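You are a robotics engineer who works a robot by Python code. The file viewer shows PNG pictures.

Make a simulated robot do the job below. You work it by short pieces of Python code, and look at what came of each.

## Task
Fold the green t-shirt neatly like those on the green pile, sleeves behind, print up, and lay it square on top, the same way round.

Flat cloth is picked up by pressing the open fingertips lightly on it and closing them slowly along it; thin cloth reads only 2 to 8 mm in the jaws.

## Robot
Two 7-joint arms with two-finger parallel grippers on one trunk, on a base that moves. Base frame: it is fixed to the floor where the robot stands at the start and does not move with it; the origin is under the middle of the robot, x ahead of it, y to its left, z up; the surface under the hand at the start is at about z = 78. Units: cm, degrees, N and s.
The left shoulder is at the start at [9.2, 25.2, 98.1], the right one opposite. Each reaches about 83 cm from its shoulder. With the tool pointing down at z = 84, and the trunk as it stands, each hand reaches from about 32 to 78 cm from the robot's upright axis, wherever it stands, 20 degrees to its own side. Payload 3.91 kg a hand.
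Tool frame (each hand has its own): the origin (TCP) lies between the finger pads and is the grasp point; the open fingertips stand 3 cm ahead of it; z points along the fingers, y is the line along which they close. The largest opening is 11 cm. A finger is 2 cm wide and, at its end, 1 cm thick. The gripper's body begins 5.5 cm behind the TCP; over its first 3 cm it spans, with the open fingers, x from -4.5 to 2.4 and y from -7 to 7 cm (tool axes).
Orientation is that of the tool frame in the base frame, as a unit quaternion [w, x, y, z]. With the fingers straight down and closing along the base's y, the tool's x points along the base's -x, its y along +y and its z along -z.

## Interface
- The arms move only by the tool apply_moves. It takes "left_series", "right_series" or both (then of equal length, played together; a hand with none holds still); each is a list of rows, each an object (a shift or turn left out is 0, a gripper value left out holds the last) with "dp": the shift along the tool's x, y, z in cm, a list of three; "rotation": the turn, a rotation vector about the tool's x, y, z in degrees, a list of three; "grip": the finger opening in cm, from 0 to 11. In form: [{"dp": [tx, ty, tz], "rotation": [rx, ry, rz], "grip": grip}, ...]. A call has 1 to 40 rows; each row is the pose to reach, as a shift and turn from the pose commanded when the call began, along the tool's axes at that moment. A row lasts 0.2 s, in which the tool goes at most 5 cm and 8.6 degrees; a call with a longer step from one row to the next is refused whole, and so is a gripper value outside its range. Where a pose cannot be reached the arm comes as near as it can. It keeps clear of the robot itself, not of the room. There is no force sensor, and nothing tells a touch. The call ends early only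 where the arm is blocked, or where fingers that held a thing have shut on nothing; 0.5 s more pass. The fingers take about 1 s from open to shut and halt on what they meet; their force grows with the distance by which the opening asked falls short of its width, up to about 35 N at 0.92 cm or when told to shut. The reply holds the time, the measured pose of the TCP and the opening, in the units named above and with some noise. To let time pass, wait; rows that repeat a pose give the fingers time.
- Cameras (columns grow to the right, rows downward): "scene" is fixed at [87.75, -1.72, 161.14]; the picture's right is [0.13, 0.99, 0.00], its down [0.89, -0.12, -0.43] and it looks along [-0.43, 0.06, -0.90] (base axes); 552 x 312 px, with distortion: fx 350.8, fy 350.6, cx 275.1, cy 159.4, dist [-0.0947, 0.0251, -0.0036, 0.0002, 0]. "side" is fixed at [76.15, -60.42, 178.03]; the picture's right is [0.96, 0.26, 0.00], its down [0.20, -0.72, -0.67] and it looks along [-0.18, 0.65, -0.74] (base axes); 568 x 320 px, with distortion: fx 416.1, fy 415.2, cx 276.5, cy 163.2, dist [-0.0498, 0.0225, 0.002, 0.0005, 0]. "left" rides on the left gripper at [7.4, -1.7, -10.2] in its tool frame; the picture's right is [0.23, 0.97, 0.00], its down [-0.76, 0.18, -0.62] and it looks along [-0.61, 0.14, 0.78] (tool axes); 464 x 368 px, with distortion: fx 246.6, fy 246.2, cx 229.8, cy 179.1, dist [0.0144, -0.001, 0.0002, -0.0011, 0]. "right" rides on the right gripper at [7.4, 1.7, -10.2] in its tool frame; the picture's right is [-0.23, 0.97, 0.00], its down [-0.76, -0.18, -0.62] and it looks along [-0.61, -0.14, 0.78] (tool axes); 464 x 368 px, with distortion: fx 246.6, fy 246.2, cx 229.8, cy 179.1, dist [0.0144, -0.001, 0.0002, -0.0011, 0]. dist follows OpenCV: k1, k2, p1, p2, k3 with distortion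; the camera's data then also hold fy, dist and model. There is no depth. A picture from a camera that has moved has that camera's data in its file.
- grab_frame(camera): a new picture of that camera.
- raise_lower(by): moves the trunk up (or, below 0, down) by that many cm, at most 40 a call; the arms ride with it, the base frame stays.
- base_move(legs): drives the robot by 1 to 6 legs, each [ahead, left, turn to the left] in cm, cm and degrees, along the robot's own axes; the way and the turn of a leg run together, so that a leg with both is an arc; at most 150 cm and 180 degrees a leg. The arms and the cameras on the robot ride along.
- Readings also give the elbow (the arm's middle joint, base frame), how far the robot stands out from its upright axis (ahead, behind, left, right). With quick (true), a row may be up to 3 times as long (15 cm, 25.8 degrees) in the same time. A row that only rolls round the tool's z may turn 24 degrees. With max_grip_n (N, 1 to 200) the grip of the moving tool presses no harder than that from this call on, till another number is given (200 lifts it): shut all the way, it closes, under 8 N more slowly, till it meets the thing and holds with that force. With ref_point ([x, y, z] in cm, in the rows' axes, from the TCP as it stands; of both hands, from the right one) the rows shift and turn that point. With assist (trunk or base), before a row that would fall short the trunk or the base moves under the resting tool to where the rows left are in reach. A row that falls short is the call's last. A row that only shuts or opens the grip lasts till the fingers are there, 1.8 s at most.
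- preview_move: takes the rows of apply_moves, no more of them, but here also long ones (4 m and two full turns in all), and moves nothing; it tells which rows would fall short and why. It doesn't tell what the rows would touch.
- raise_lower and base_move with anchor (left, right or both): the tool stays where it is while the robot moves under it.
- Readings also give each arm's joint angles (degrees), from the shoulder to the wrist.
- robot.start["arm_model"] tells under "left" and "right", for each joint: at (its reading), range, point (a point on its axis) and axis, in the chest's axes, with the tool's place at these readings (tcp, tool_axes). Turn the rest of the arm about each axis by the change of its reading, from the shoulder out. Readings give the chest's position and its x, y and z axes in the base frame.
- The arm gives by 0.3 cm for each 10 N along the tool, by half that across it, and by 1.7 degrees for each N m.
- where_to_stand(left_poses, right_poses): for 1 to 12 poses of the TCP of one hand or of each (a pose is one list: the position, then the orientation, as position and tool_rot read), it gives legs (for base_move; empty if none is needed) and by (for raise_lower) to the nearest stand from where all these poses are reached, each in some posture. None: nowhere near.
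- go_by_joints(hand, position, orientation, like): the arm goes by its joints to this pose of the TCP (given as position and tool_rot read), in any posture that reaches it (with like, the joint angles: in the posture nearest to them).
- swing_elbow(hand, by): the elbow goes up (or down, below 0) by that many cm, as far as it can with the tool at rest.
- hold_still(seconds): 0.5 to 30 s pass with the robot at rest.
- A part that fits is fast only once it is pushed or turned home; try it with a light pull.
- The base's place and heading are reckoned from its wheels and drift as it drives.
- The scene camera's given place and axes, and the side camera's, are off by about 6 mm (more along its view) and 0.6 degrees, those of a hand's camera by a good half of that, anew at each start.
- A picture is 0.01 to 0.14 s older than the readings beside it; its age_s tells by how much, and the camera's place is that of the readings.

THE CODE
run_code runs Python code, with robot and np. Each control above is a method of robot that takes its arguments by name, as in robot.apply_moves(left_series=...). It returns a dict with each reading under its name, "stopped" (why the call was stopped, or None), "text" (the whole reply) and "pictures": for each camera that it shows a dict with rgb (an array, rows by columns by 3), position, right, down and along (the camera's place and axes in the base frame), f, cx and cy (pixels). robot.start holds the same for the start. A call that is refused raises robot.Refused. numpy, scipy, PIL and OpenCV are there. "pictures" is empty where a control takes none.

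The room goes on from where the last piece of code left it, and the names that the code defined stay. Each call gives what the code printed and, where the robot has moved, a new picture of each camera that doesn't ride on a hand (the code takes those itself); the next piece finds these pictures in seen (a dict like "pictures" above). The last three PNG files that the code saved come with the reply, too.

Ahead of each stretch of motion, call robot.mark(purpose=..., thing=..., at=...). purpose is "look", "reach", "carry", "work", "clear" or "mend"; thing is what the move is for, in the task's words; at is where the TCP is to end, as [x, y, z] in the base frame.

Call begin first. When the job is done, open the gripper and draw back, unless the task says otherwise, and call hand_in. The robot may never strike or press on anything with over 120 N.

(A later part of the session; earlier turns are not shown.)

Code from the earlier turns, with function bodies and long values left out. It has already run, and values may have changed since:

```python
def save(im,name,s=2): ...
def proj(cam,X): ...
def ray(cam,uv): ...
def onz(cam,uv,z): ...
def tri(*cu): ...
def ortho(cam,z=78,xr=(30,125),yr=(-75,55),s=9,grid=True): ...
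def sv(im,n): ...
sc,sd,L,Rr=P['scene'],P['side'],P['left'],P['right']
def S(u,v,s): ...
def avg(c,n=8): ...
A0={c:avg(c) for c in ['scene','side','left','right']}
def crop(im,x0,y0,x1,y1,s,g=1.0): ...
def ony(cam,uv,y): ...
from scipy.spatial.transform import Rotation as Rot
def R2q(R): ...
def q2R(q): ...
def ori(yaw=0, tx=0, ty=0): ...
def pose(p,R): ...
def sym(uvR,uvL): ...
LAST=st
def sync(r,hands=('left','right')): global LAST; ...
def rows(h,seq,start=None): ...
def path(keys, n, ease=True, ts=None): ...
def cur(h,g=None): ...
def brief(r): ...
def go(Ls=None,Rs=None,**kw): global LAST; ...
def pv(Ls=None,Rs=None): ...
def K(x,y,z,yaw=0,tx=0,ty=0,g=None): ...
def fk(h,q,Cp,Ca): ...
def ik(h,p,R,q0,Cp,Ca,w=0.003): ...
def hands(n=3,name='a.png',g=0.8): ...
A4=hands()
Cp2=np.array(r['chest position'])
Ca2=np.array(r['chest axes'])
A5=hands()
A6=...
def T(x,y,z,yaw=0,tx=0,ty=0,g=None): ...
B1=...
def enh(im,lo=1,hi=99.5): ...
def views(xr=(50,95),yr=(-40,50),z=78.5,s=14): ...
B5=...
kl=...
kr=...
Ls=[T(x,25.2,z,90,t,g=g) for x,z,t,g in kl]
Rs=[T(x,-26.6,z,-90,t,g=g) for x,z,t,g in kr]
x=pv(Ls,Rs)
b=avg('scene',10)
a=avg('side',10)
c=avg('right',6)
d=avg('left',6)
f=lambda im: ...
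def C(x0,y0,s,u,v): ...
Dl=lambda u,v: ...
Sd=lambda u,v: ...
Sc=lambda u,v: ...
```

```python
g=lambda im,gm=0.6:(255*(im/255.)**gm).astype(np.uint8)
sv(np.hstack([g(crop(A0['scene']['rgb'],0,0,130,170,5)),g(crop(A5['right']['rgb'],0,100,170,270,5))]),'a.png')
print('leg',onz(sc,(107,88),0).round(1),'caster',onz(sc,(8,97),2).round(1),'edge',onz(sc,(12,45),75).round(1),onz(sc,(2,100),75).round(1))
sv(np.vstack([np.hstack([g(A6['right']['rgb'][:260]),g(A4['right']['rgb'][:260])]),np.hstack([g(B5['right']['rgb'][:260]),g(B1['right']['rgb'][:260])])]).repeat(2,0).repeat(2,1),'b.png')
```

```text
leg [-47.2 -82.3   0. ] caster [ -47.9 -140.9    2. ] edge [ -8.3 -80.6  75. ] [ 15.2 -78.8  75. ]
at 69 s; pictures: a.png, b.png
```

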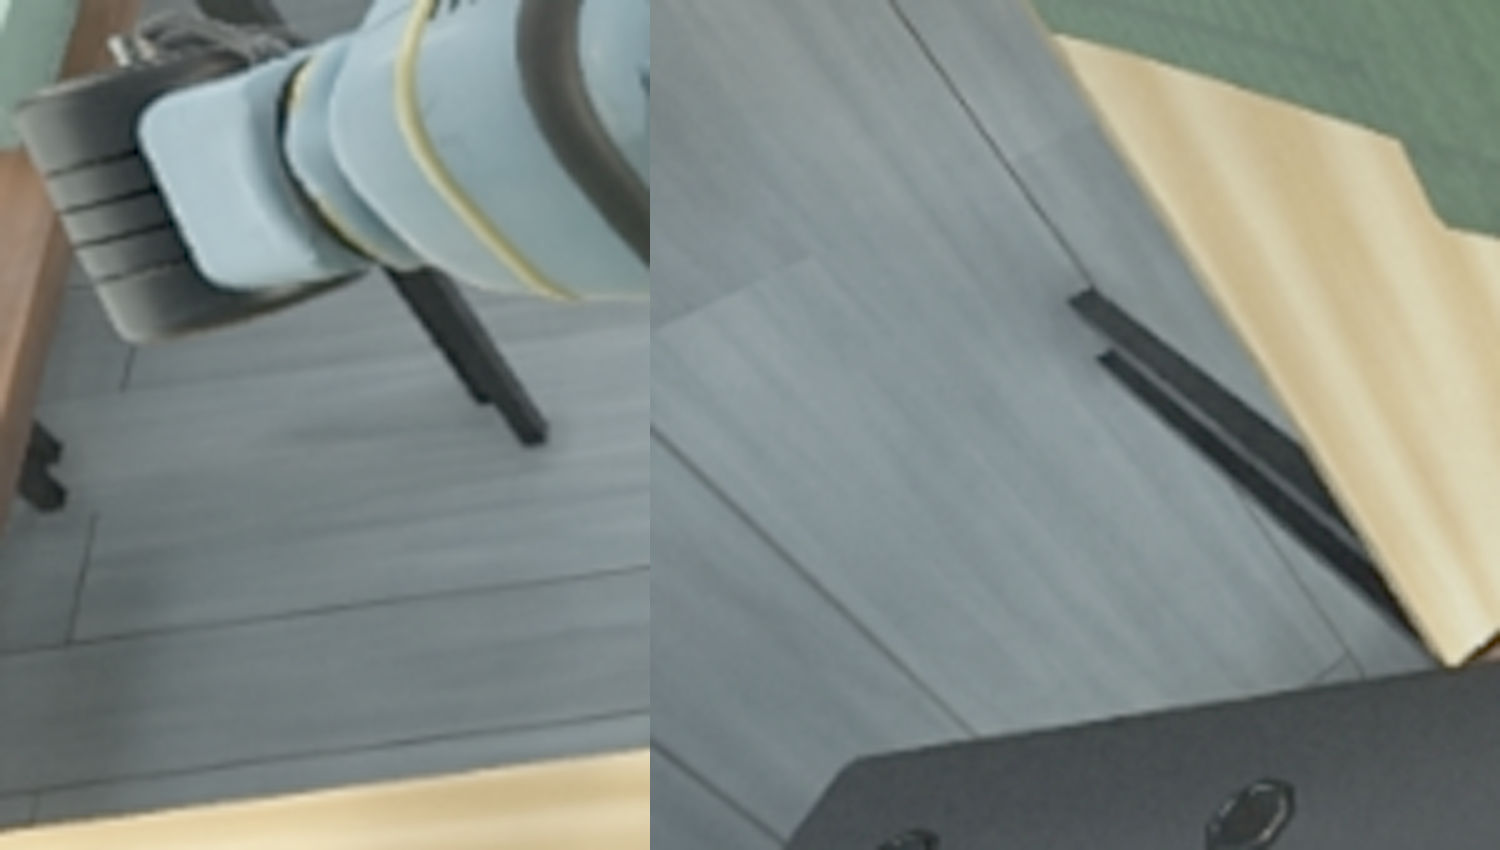

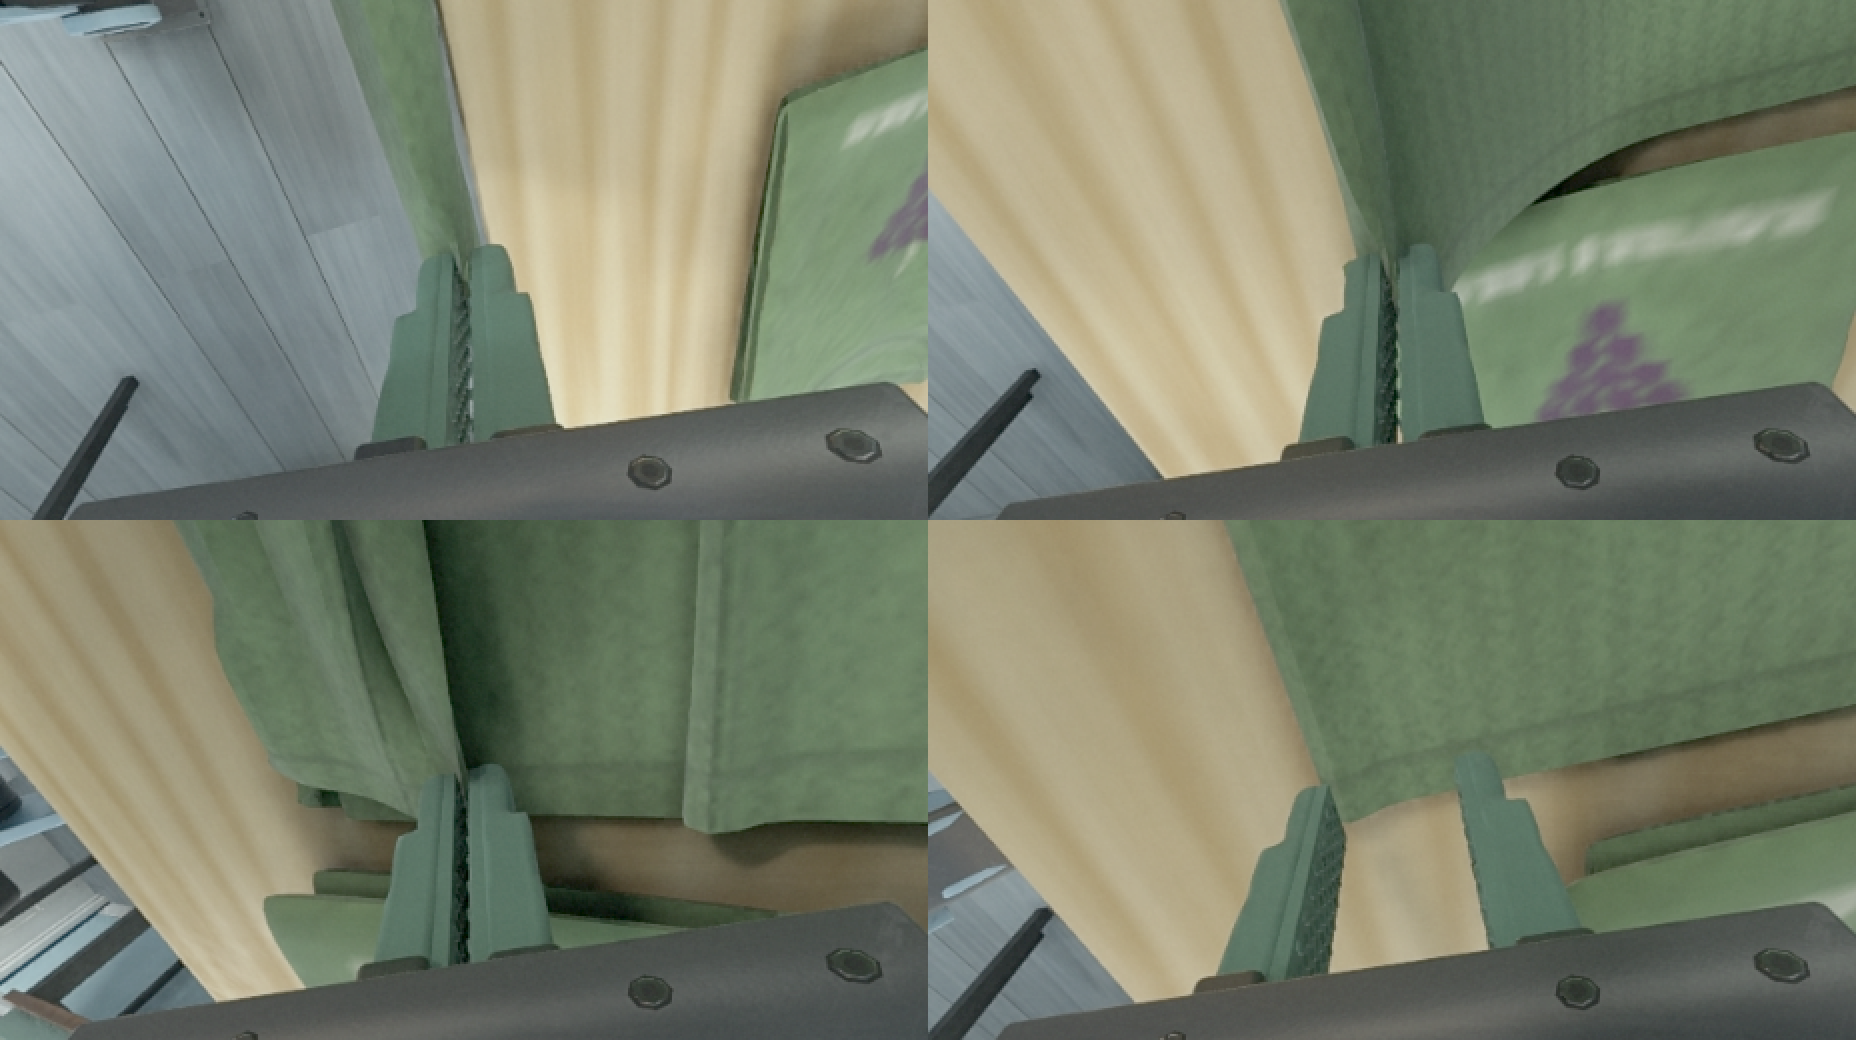

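```python
def segd(a,b,c,d):
    t=np.linspace(0,1,25)[:,None]; A=a+(b-a)*t; B=c+(d-c)*t
    return np.min(np.linalg.norm(A[:,None]-B[None],axis=2))
def sim(B,Lk,Rk,q0=None,hd=0):
    Rz=Rot.from_euler('z',hd,degrees=True).as_matrix(); Cf=Rz@Cp2+[B[0],B[1],0]; Cx=Ca2@Rz.T
    q={h:np.array(LAST[h+'_joint angles']) if q0 is None else q0[h] for h in ('left','right')}
    for kl,kr in zip(Lk,Rk):
        o={}
        for h,k in (('left',kl),('right',kr)):
            q[h],e,pts=ik(h,k[0],k[1],q[h],Cf,Cx); o[h]=(e,pts,k[0])
        segs={h:[(o[h][1][3],o[h][1][5]),(o[h][1][5],o[h][2])] for h in o}
        dm=min(segd(*s,*t) for s in segs['left'] for t in segs['right'])
        print(' L',kl[0].round(0),q['left'].round(0),round(o['left'][0],1),'| R',kr[0].round(0),q['right'].round(0),round(o['right'][0],1),'elbR',o['right'][1][3].round(0),'clear',round(dm,1))
    return q
ys=[(-23,81),(-35,103),(-58,85)]
for B in [(34,-40),(34,-45)]:
    print(B,'left far'); sim(B,[K(85.5,y,z,0) for y,z in ys],[K(67.5,y,z,0) for y,z in ys])
for B in [(34,-34),(34,-38)]:
    print(B,'left near'); sim(B,[K(67.5,y,z,0) for y,z in ys],[K(85.5,y,z,0) for y,z in ys])
```

```text
(34, -40) left far
 L [ 86. -23.  81.] [ 103.   36.  -89.   97. -103.   83. -118.] 0.0 | R [ 68. -23.  81.] [ 108.  -16. -101.   85. -100.   81.  -77.] 0.0 elbR [ 71. -53. 105.] clear 15.0
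 L [ 86. -35. 103.] [ 124.   18.  -79.   88.  -85.  102. -108.] 0.0 | R [ 68. -35. 103.] [127.   4. -79. 110. -78.  97. -73.] 0.0 elbR [ 74. -65. 117.] clear 16.4
 L [ 86. -58.  85.] [ 109.  -23.  -90.   43.  -99.   85. -114.] 0.7 | R [ 68. -58.  85.] [ 110.   49.  -99.  138. -105.   84.  -90.] 0.0 elbR [ 65. -88. 108.] clear 15.6
(34, -45) left far
 L [ 86. -23.  81.] [ 103.   43.  -89.   99. -103.   83. -124.] 0.0 | R [ 68. -23.  81.] [  95.  -23.  -90.   73. -113.   92.  -84.] 0.5 elbR [ 68. -54. 100.] clear 14.4
 L [ 86. -35. 103.] [ 124.   26.  -79.   93.  -84.  102. -111.] 0.0 | R [ 68. -35. 103.] [113.  -8. -68. 101. -91. 114. -72.] 0.0 elbR [ 73. -63. 110.] clear 16.1
 L [ 86. -58.  85.] [ 110.  -13.  -91.   56.  -98.   86. -110.] 0.0 | R [ 68. -58.  85.] [  93.   38.  -80.  135. -109.   99.  -87.] 0.0 elbR [ 66. -89. 100.] clear 16.2
(34, -34) left near
 L [ 68. -23.  81.] [  99.   35.  -95.  130. -112.   88.  -84.] 0.0 | R [ 86. -23.  81.] [ 108.  -10.  -97.   59.  -96.   80. -110.] 0.0 elbR [ 72. -50. 105.] clear 16.3
 L [ 68. -35. 103.] [123.  10. -75. 117. -79. 102. -72.] 0.0 | R [ 86. -35. 103.] [ 127.   12.  -84.   83.  -82.   98. -107.] 0.0 elbR [ 74. -63. 117.] clear 16.6
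 L [ 68. -58.  85.] [ 102.  -23.  -90.   76. -106.   90.  -82.] 2.2 | R [ 86. -58.  85.] [ 112.   46.  -95.  101.  -96.   82. -125.] 0.0 elbR [ 66. -81. 109.] clear 15.4
(34, -38) left near
 L [ 68. -23.  81.] [  99.   43.  -94.  134. -113.   87.  -88.] 0.0 | R [ 86. -23.  81.] [ 107.  -19.  -97.   46.  -96.   81. -114.] 0.0 elbR [ 71. -50. 105.] clear 15.8
 L [ 68. -35. 103.] [124.  18. -75. 122. -77. 101. -74.] 0.0 | R [ 86. -35. 103.] [ 127.    5.  -84.   77.  -83.   99. -107.] 0.0 elbR [ 74. -63. 117.] clear 16.6
 L [ 68. -58.  85.] [110. -21. -97.  80. -97.  85. -79.] 0.0 | R [ 86. -58.  85.] [ 112.   41.  -94.  100.  -97.   83. -120.] 0.0 elbR [ 68. -83. 108.] clear 14.7
at 69 s; pictures: none, as the robot has not moved
```

```python
robot.mark(purpose='reach',thing='hem of the green t-shirt',at=[76.5,-23.2,81])
r=robot.base_move(legs=[[12.6,-15.5,-0.2]]); sync(r); brief(r)
Ls=path([cur('left',4),K(76,-10,91,35,g=5),K(67.5,-23.2,85,0,g=5.5)],16)
Rs=path([cur('right',4),K(85.5,-31,90,-35,g=5),K(85.5,-23.2,85,0,g=5.5)],16)
ext=[(-23.2,80.8),(-28,95),(-37,103),(-48,94),(-58.4,85)]
x=pv(Ls,Rs)
x2=pv([Ls[7],Ls[-1]]+[K(67.5,y,z) for y,z in ext],[Rs[7],Rs[-1]]+[K(85.5,y,z) for y,z in ext])
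if 'every row' in x['text']:
    r=go(Ls,Rs); C1=hands(); views((55,95),(-70,10),78.6,14)
    sv(np.hstack([ortho(C1['left'],78.7,(55,95),(-40,-10),20),ortho(C1['right'],78.7,(55,95),(-40,-10),20)]),'c.png')
```

```text
left [94.07, 9.35, 92.98] err [0. 0. 0.] w 4.01 q [110.4, 58.6, -77.1, 74.0, -97.9, 87.0, -75.4] elb [61.09, 14.21, 109.6]
right [84.72, -42.45, 93.06] err [0. 0. 0.] w 4.03 q [117.5, 19.2, -88.2, 93.5, -90.7, 91.7, -15.6] elb [73.48, -71.19, 111.21]
t 71.6 stopped None base [34.23, -37.83, -0.0] chest [39.42, -37.71, 112.68] trunk [-38.1, 13.3]
every row is in reach
left hand would fall short: row 7 (row 7: the arm would meet the robot's body; short by 3.4 cm and 0.0 degrees; no clear posture reaches the last pose from here; it does with the base 0.0 cm ahead and -10.0 to the left; it does with the tool turned by [-15.0, 0.0, 0.0] degrees about the base axes; with assist the robot looks for a place from which the rows are in reach)
right hand would fall short: row 3 (row 3: the arm would meet the robot's body; short by 2.1 cm and 0.0 degrees; another posture of the arm reaches the last pose; with assist the robot looks for a place from which the rows are in reach)
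left [67.65, -23.31, 84.98] err [ 0.15 -0.11 -0.02] w 5.42 q [100.6, 42.6, -88.5, 136.4, -106.6, 91.9, -86.4] elb [66.7, 7.61, 103.68]
right [85.55, -23.27, 84.97] err [ 0.05 -0.07 -0.03] w 5.43 q [110.5, -16.7, -93.5, 52.0, -95.1, 84.4, -111.1] elb [71.89, -50.7, 107.3]
t 75.2 stopped None base [34.26, -37.87, -0.0] chest [39.48, -37.84, 112.71] trunk [-38.1, 13.3]
at 75 s; pictures: scene, side, a.png, b.png, c.png
```

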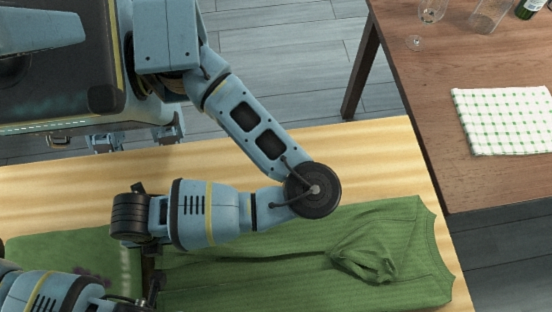

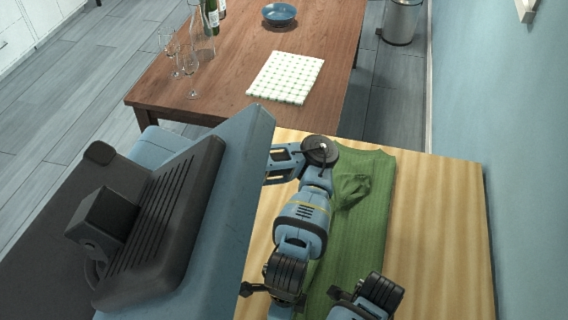

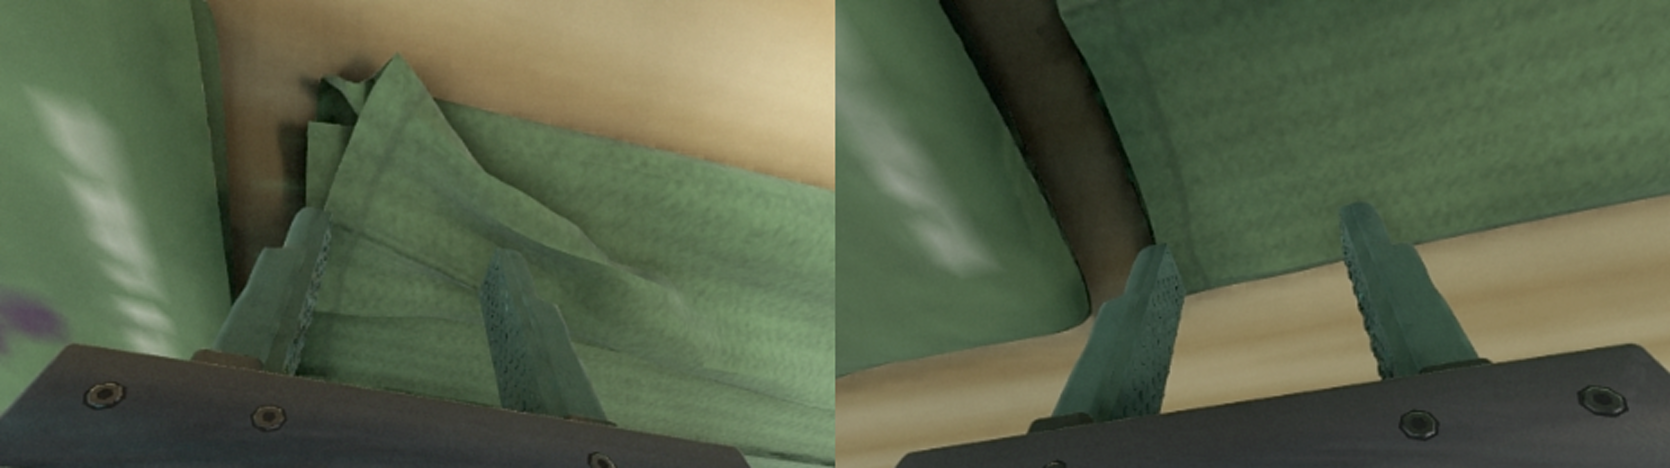

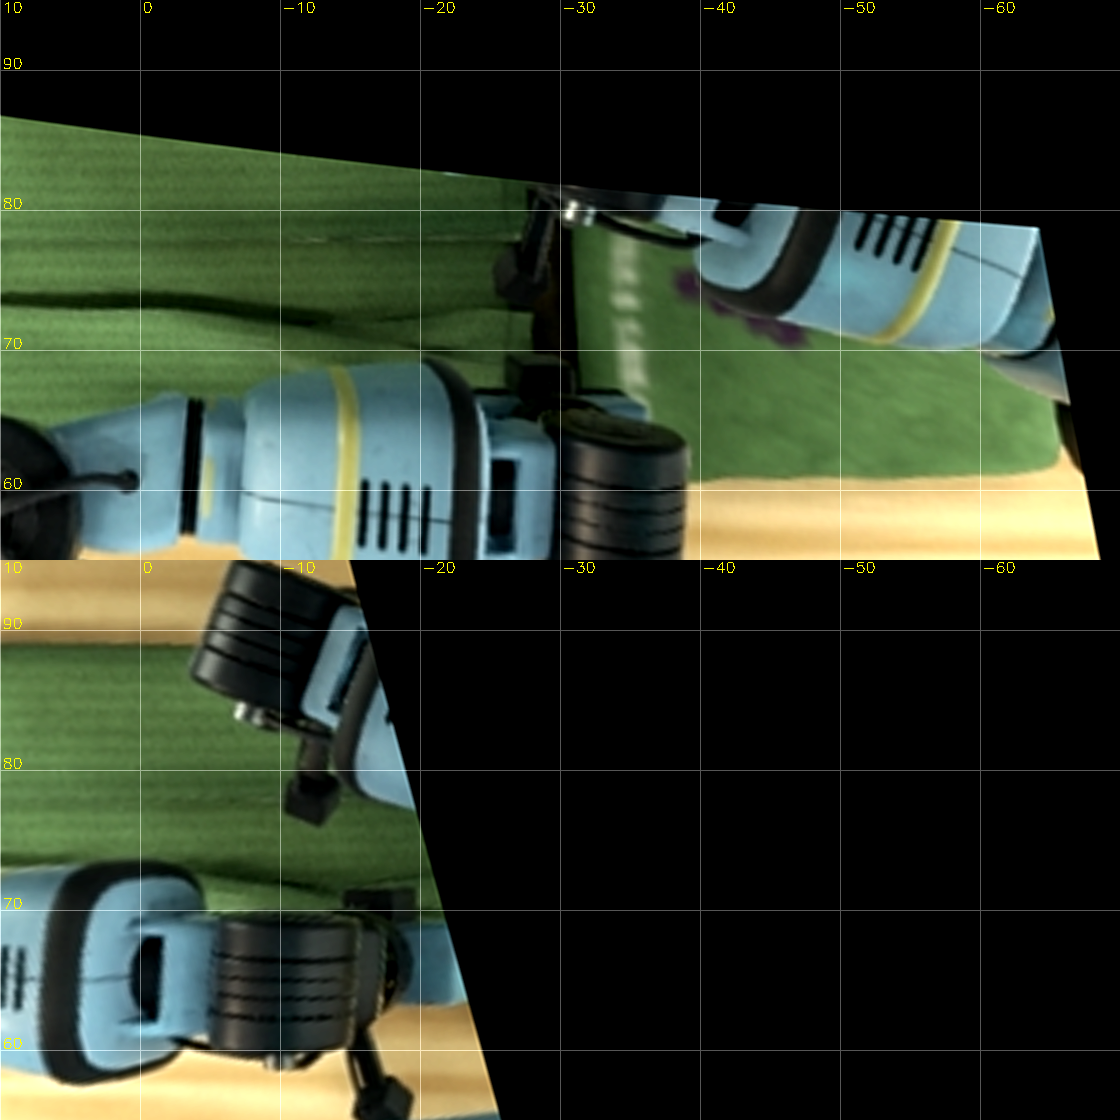

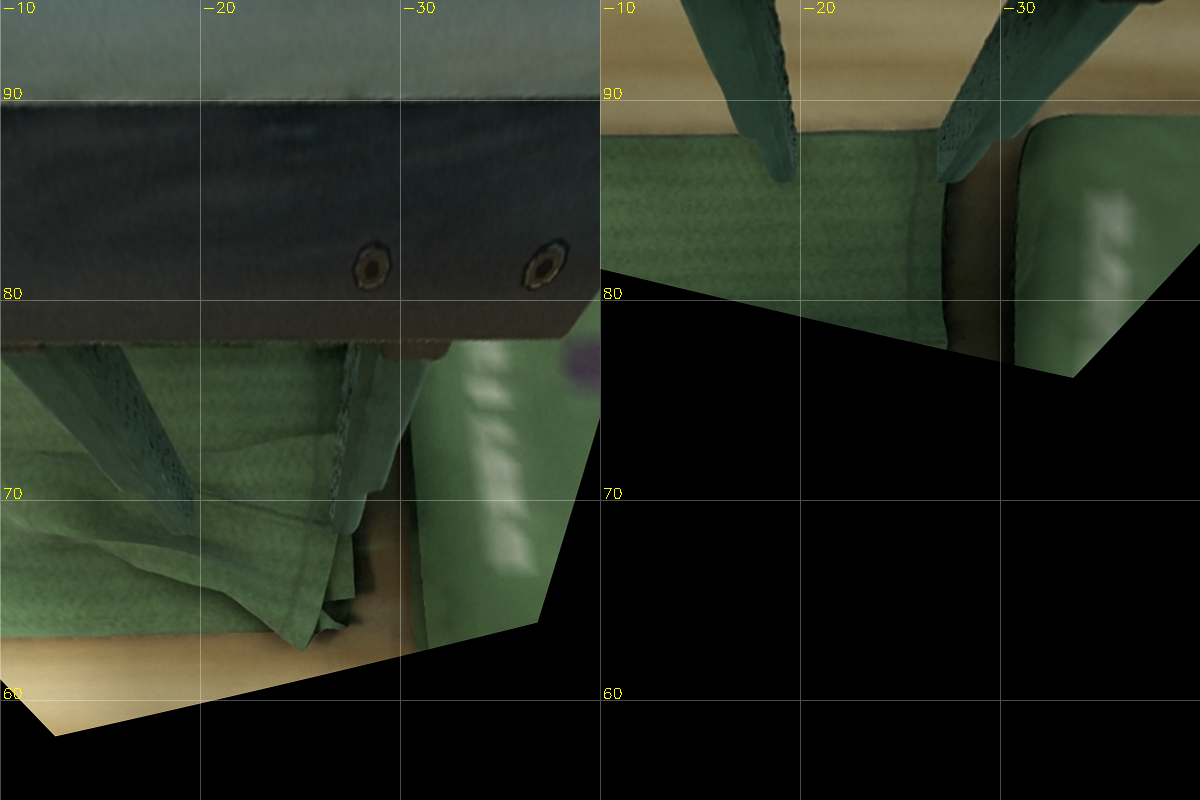

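```python
for tl,tr in [(0,0),(0,8),(8,12),(10,18)]:
    print(tl,tr)
    pv(path([cur('left'),T(67.5,-22.6,77.8,0,tl)],4)+[T(67,-25,86,0,tl),T(66.5,-29,95,0,tl)],path([cur('right'),T(85.3,-22.6,77.8,0,tr)],4)+[T(84.8,-25,86,0,tr),T(84.3,-29,95,0,tr)])
```

```text
0 0
right hand would fall short: row 2, 3, 4 (row 2: the arm would meet the robot's body; short by 0.7 cm and 0.0 degrees; another posture of the arm reaches the last pose; with assist the robot looks for a place from which the rows are in reach)
0 8
every row is in reach
8 12
every row is in reach
10 18
every row is in reach
at 75 s; pictures: scene, side
```

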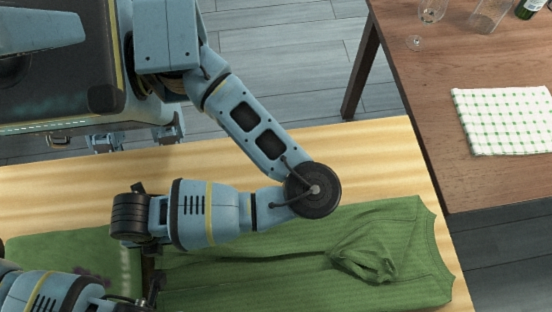

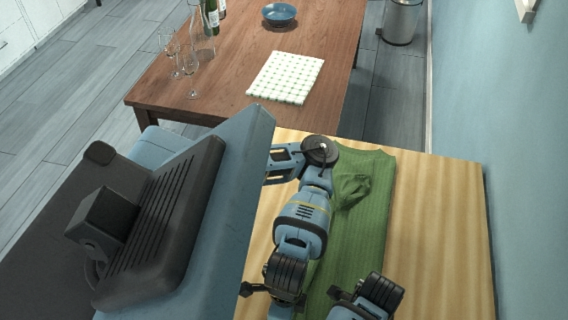

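```python
r=go(path([cur('left',5.5),T(67.5,-22.6,79.3,0,0,g=5.6),T(67.5,-22.6,77.95,0,0,g=5.6)],6),path([cur('right',5.5),T(85.3,-22.6,79.4,0,8,g=5.6),T(85.3,-22.6,78.05,0,8,g=5.6)],6))
C2=hands()
```

```text
left [67.61, -22.73, 81.25] err [ 0.11 -0.13  0.3 ] w 5.42 q [96.6, 43.7, -91.6, 134.5, -113.0, 89.1, -88.5] elb [65.61, 8.1, 101.81]
right [84.87, -22.7, 81.25] err [-0.01 -0.1   0.23] w 5.43 q [107.8, -15.7, -97.8, 59.0, -104.5, 78.5, -103.0] elb [71.81, -51.29, 105.41]
t 76.7 stopped None base [34.26, -37.87, -0.0] chest [39.44, -37.88, 112.59] trunk [-38.1, 13.3]
at 77 s; pictures: scene, side, a.png
```

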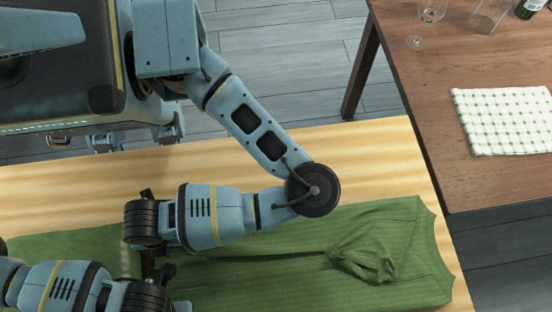

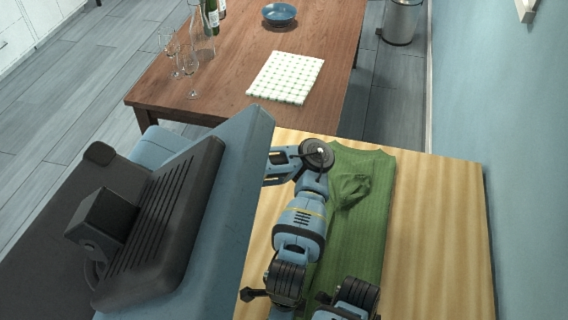

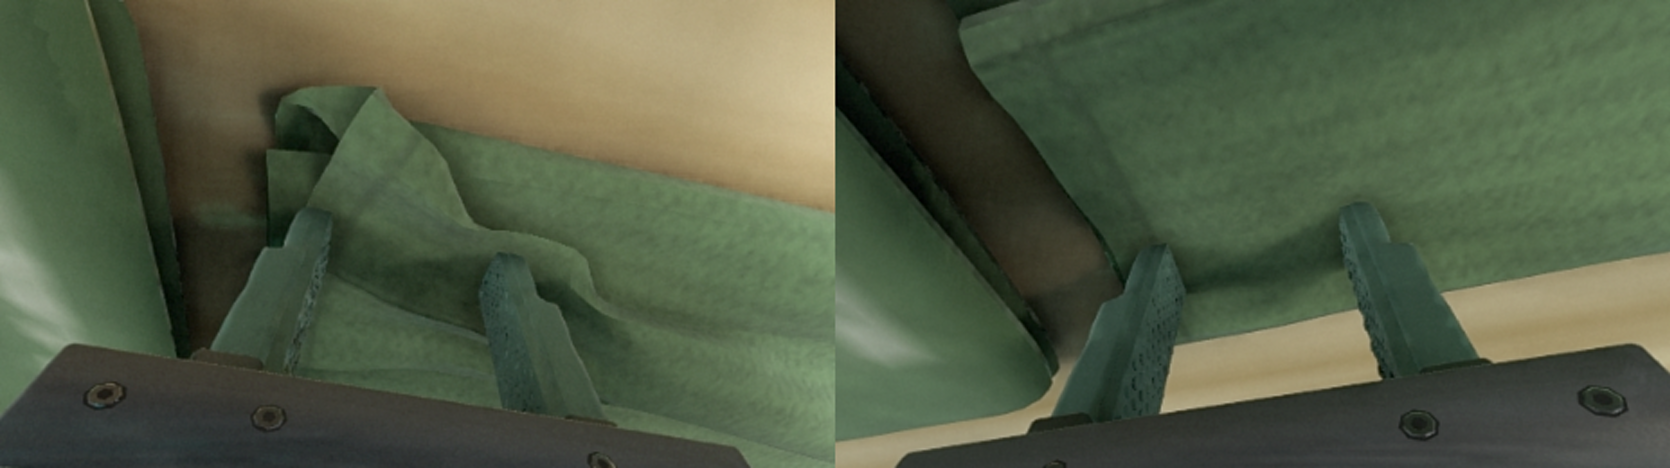

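```python
robot.mark(purpose='work',thing='pinch the hem of the green t-shirt',at=[76.5,-22.6,81])
gs=list(np.linspace(5.4,1.2,13)[1:])+[0.6,0,0]; dz=np.linspace(0.06,-0.08,len(gs))
r=go([T(67.5,-22.6,77.98+z,0,0,g=g) for g,z in zip(gs,dz)],[T(85.3,-22.6,78.03+z,0,8,g=g) for g,z in zip(gs,dz)])
C3=hands()
```

```text
left [67.61, -22.76, 81.29] err [ 0.11 -0.16  0.39] w 0.76 q [96.6, 43.7, -91.5, 134.5, -113.0, 89.2, -88.7] elb [65.72, 8.09, 101.8]
right [84.89, -22.62, 81.23] err [ 0.01 -0.02  0.31] w 0.86 q [107.7, -16.0, -97.8, 58.3, -104.2, 78.5, -103.2] elb [71.8, -51.09, 105.39]
t 87.5 stopped None base [34.26, -37.87, -0.0] chest [39.43, -37.88, 112.58] trunk [-38.1, 13.3]
at 88 s; pictures: scene, side, a.png
```

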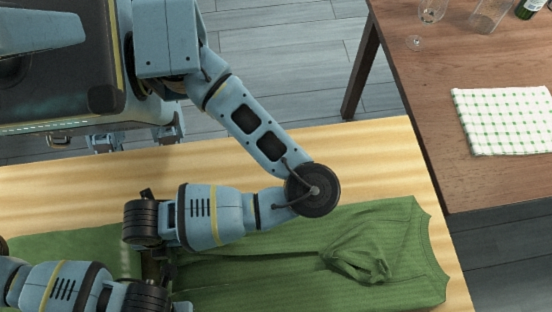

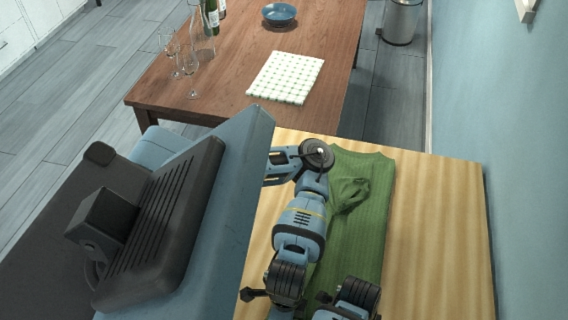

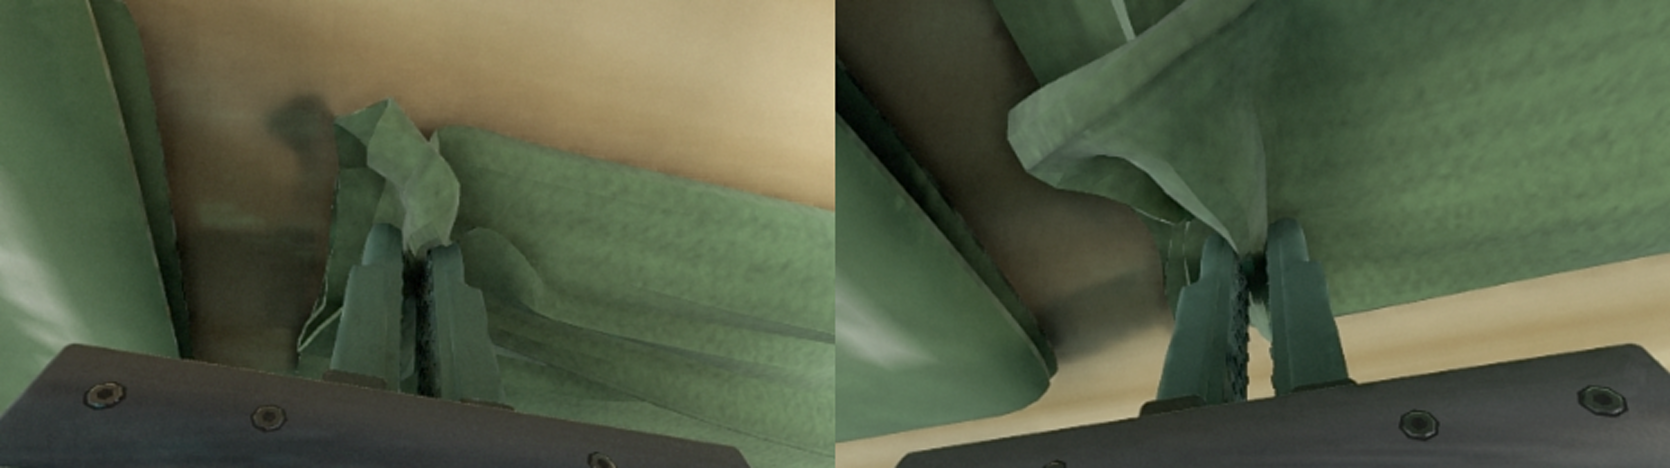

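```python
robot.mark(purpose='carry',thing='lower half of the green t-shirt onto the green pile',at=[76.2,-56,85.5])
Ls=path([cur('left'),T(67.1,-24.3,85,0,0),T(66.2,-31,96,0,0)],11); Rs=path([cur('right'),T(85.1,-24.3,85,0,8),T(84.3,-31,96,0,6)],11)
x=pv(Ls,Rs)
if 'every row' in x['text']:
    r=go(Ls,Rs); C4=hands()
```

```text
every row is in reach
left [66.32, -31.1, 99.03] err [ 0.12 -0.1   0.03] w 0.72 q [120.0, 25.1, -78.5, 131.9, -80.8, 98.1, -72.1] elb [72.71, -1.31, 113.21]
right [83.99, -31.12, 98.97] err [ 0.   -0.12 -0.01] w 0.82 q [123.3, 1.3, -85.6, 82.5, -92.0, 94.0, -99.1] elb [74.28, -60.9, 114.92]
t 90.1 stopped None base [34.26, -37.87, -0.0] chest [39.47, -37.87, 112.75] trunk [-38.1, 13.3]
at 90 s; pictures: scene, side, a.png
```

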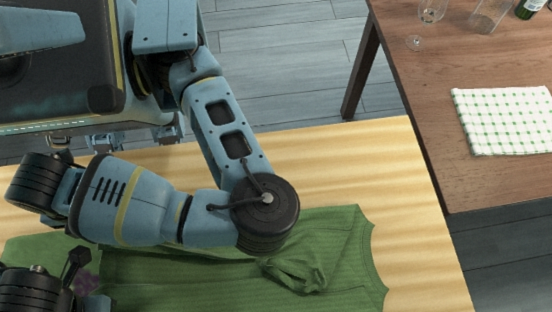

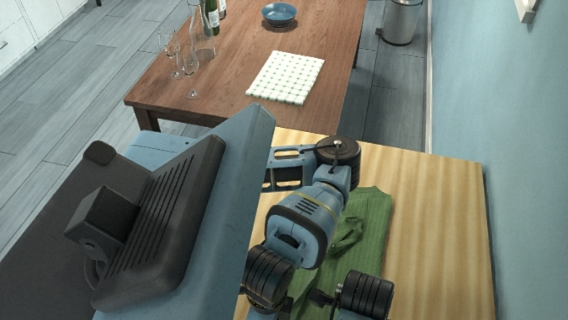

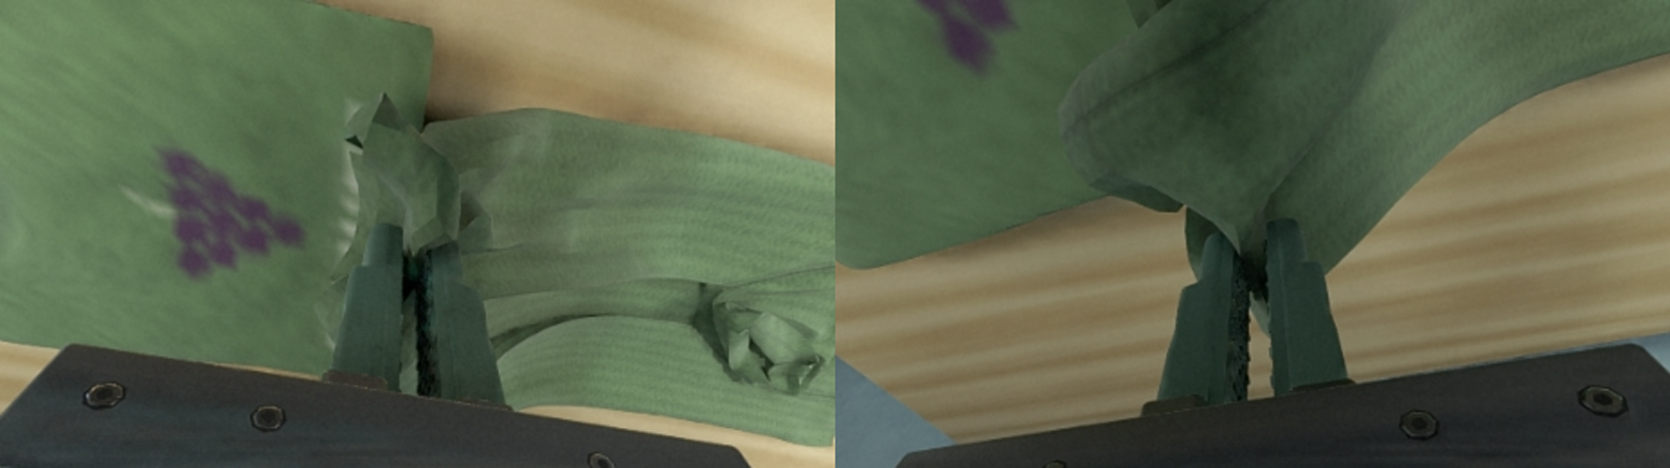

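```python
r=robot.base_move(legs=[[0,-9,0]]); sync(r); brief(r)
C5=hands()
sv(np.hstack([ortho(C5['left'],81.3,(55,95),(-70,-25),15),ortho(C5['right'],81.3,(55,95),(-70,-25),15)]),'c.png')
views((55,95),(-70,30),78.6,12)
```

```text
left [66.28, -37.14, 99.01] err [0. 0. 0.] w 0.72 q [119.9, 25.2, -78.5, 131.9, -80.8, 98.1, -72.2] elb [72.69, -7.3, 113.21]
right [83.96, -37.13, 98.95] err [0. 0. 0.] w 0.82 q [123.3, 1.2, -85.6, 82.4, -92.0, 94.0, -99.1] elb [74.3, -66.99, 114.9]
t 94.7 stopped stopped in leg 1: the robot was blocked (the scanner: something stands in the base's way); the commanded pose is now the measured one base [34.52, -43.92, -0.3] chest [39.45, -43.91, 112.73] trunk [-38.2, 13.2]
at 95 s; pictures: scene, side, a.png, c.png, b.png
```

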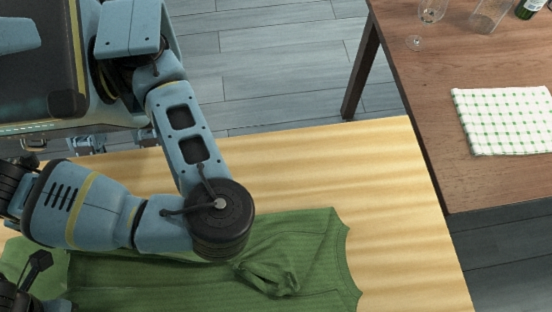

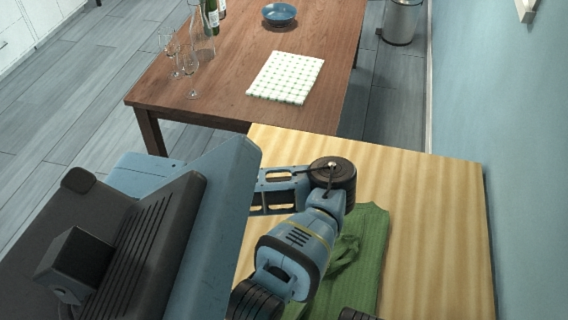

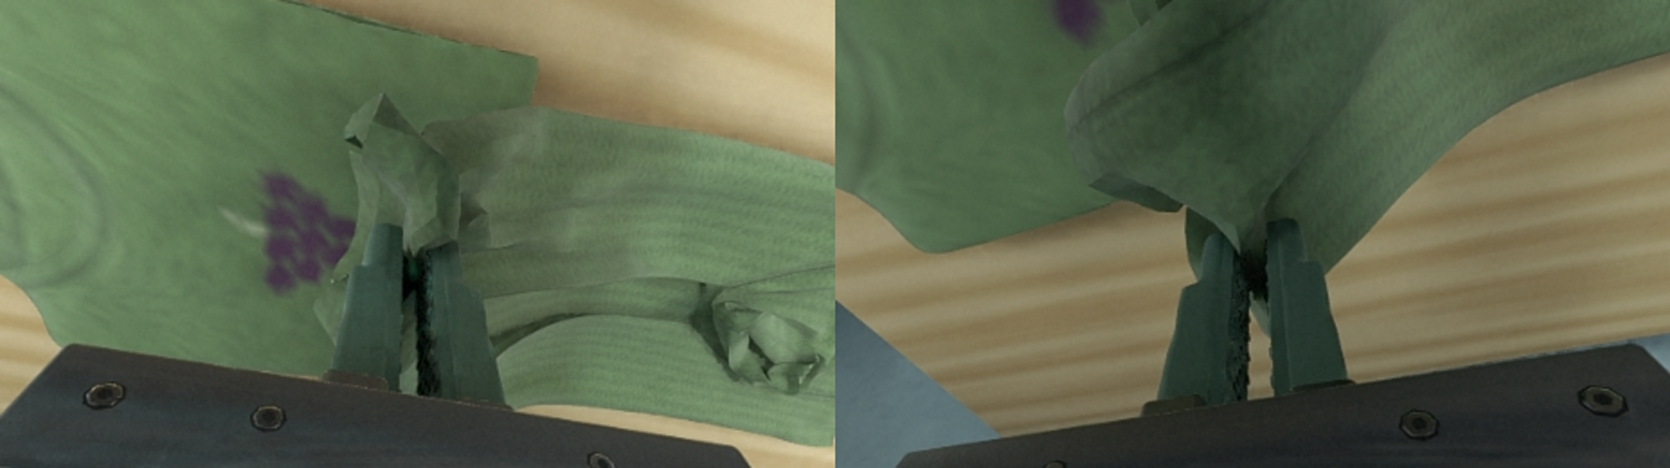

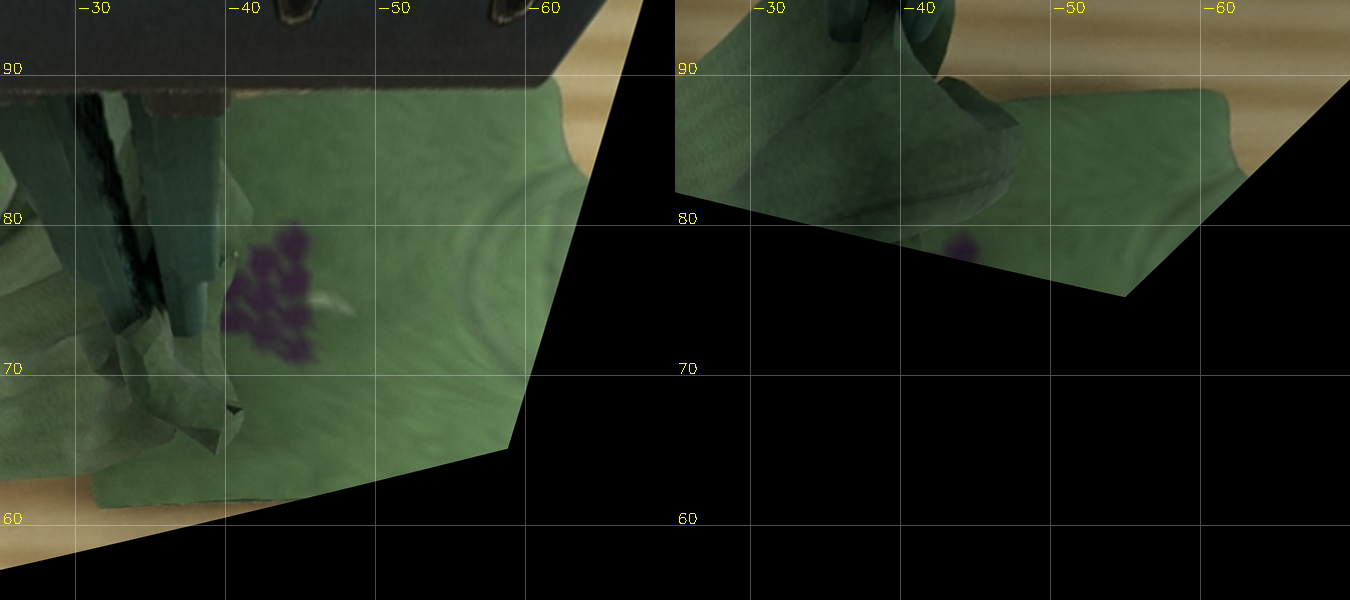

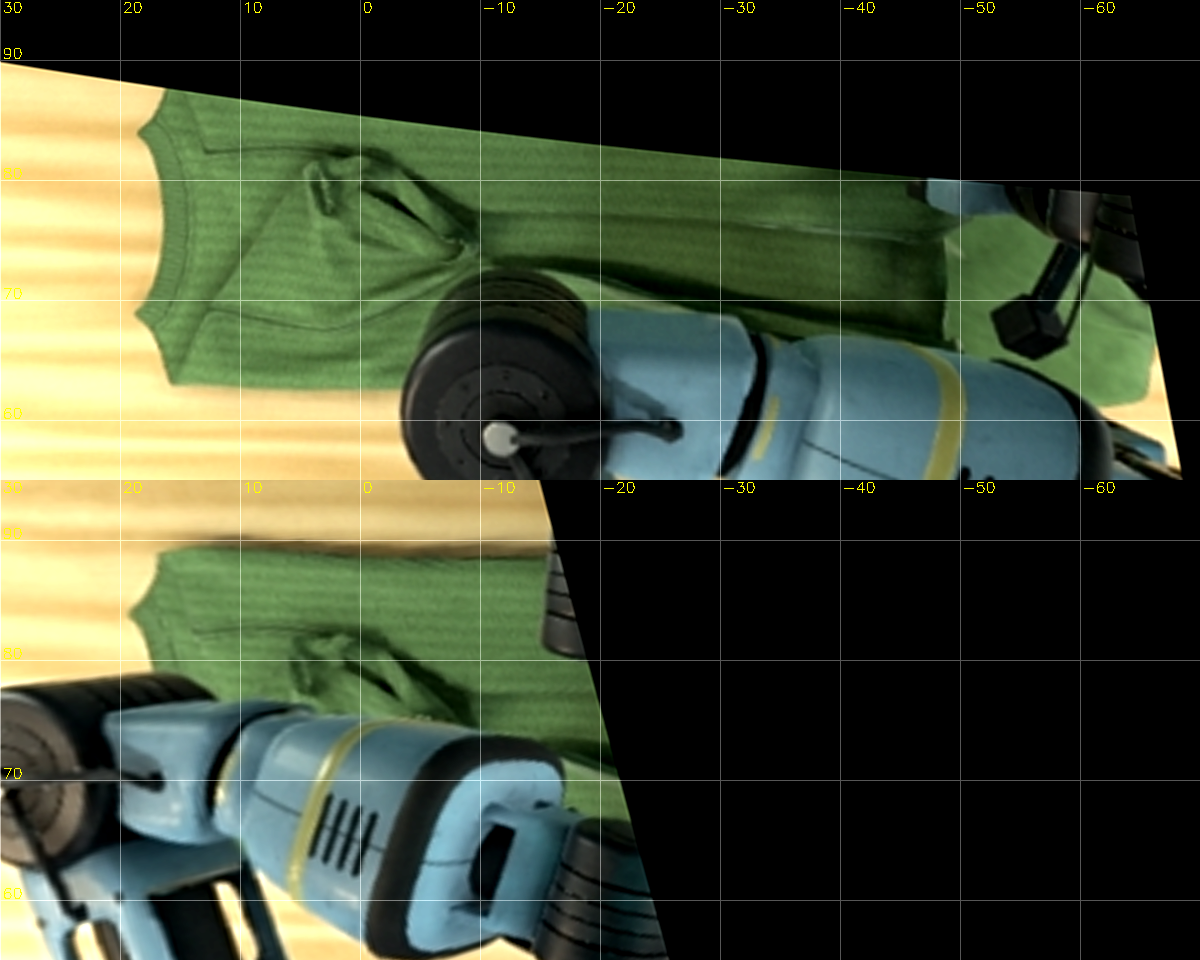

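```python
print('stem',tri((C5['left'],S(222,210,1.8)),(C4['left'],S(123,188,1.8)),(sc,S(155,712,2.5))))
print('grape tip',tri((C4['left'],S(289,232,1.8)),(sc,S(265,707,2.5)),(A4['right'],S(1445-835.2,288,1.8))))
print('far shoulder',tri((C5['right'],S(925-835.2,251,1.8)),(C4['right'],S(845-835.2,267,1.8)),(C5['left'],S(55,343,1.8))))
for ty in (0,-8,-15):
    Ls=path([cur('left'),T(66.4,-44,93,0,0,ty*.3),T(66.9,-51,86.5,0,0,ty*.8),T(67.1,-55.2,82.6,0,0,0)],12); Rs=path([cur('right'),T(84.5,-44,93,0,4),T(85.0,-51,86.5,0,2),T(85.2,-55.2,82.6,0,0)],12)
    x=pv(Ls+[T(67.1,-55.2,81,0),T(67.1,-57.6,81,0),T(67.1,-57.6,88,0)],Rs+[T(85.2,-55.2,81,0),T(85.2,-57.6,81,0),T(85.2,-57.6,88,0)])
    break
```

```text
stem (array([ 74.41, -48.68,  80.78]), [0.07, 0.13, 0.07])
grape tip (array([ 74.94, -38.15,  81.1 ]), [0.12, 0.09, 0.08])
far shoulder (array([ 88.34, -61.09,  82.04]), [0.29, 0.15, 0.36])
every row is in reach
at 95 s; pictures: scene, side
```

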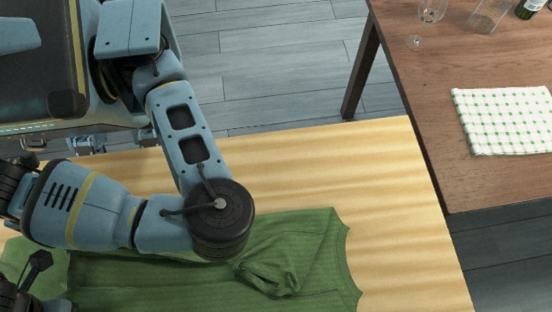

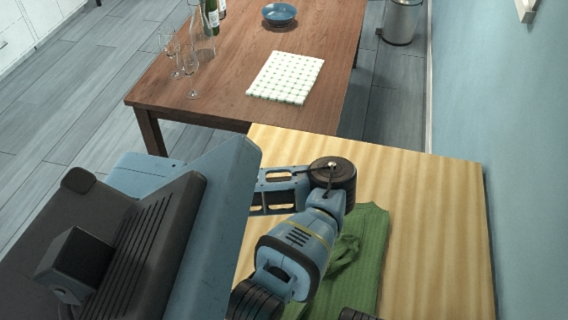

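```python
Ls=path([cur('left'),T(66.3,-44,92.5,0),T(66.7,-51.5,86.3,0),T(66.9,-55.0,83.6,0),T(66.9,-55.1,81.9,0)],15); Rs=path([cur('right'),T(84.3,-44,92.5,0,4),T(84.7,-51.5,86.3,0,2),T(84.9,-55.0,83.6,0),T(84.9,-55.1,81.9,0)],15)
x=pv(Ls,Rs)
if 'every row' in x['text']:
    r=go(Ls,Rs); C6=hands(); views((55,95),(-70,30),78.6,12)
```

```text
every row is in reach
left [66.83, -55.12, 85.48] err [-0.07 -0.02  0.58] w 0.74 q [108.3, -5.6, -94.7, 101.6, -100.8, 88.4, -72.0] elb [73.51, -25.0, 105.82]
right [84.85, -55.02, 85.33] err [-0.05  0.08  0.43] w 0.82 q [109.8, 28.9, -91.7, 98.0, -98.5, 85.1, -110.8] elb [71.3, -82.68, 107.2]
t 98.0 stopped None base [34.52, -43.92, -0.3] chest [39.31, -43.85, 112.78] trunk [-38.2, 13.2]
at 99 s; pictures: scene, side, a.png, b.png
```

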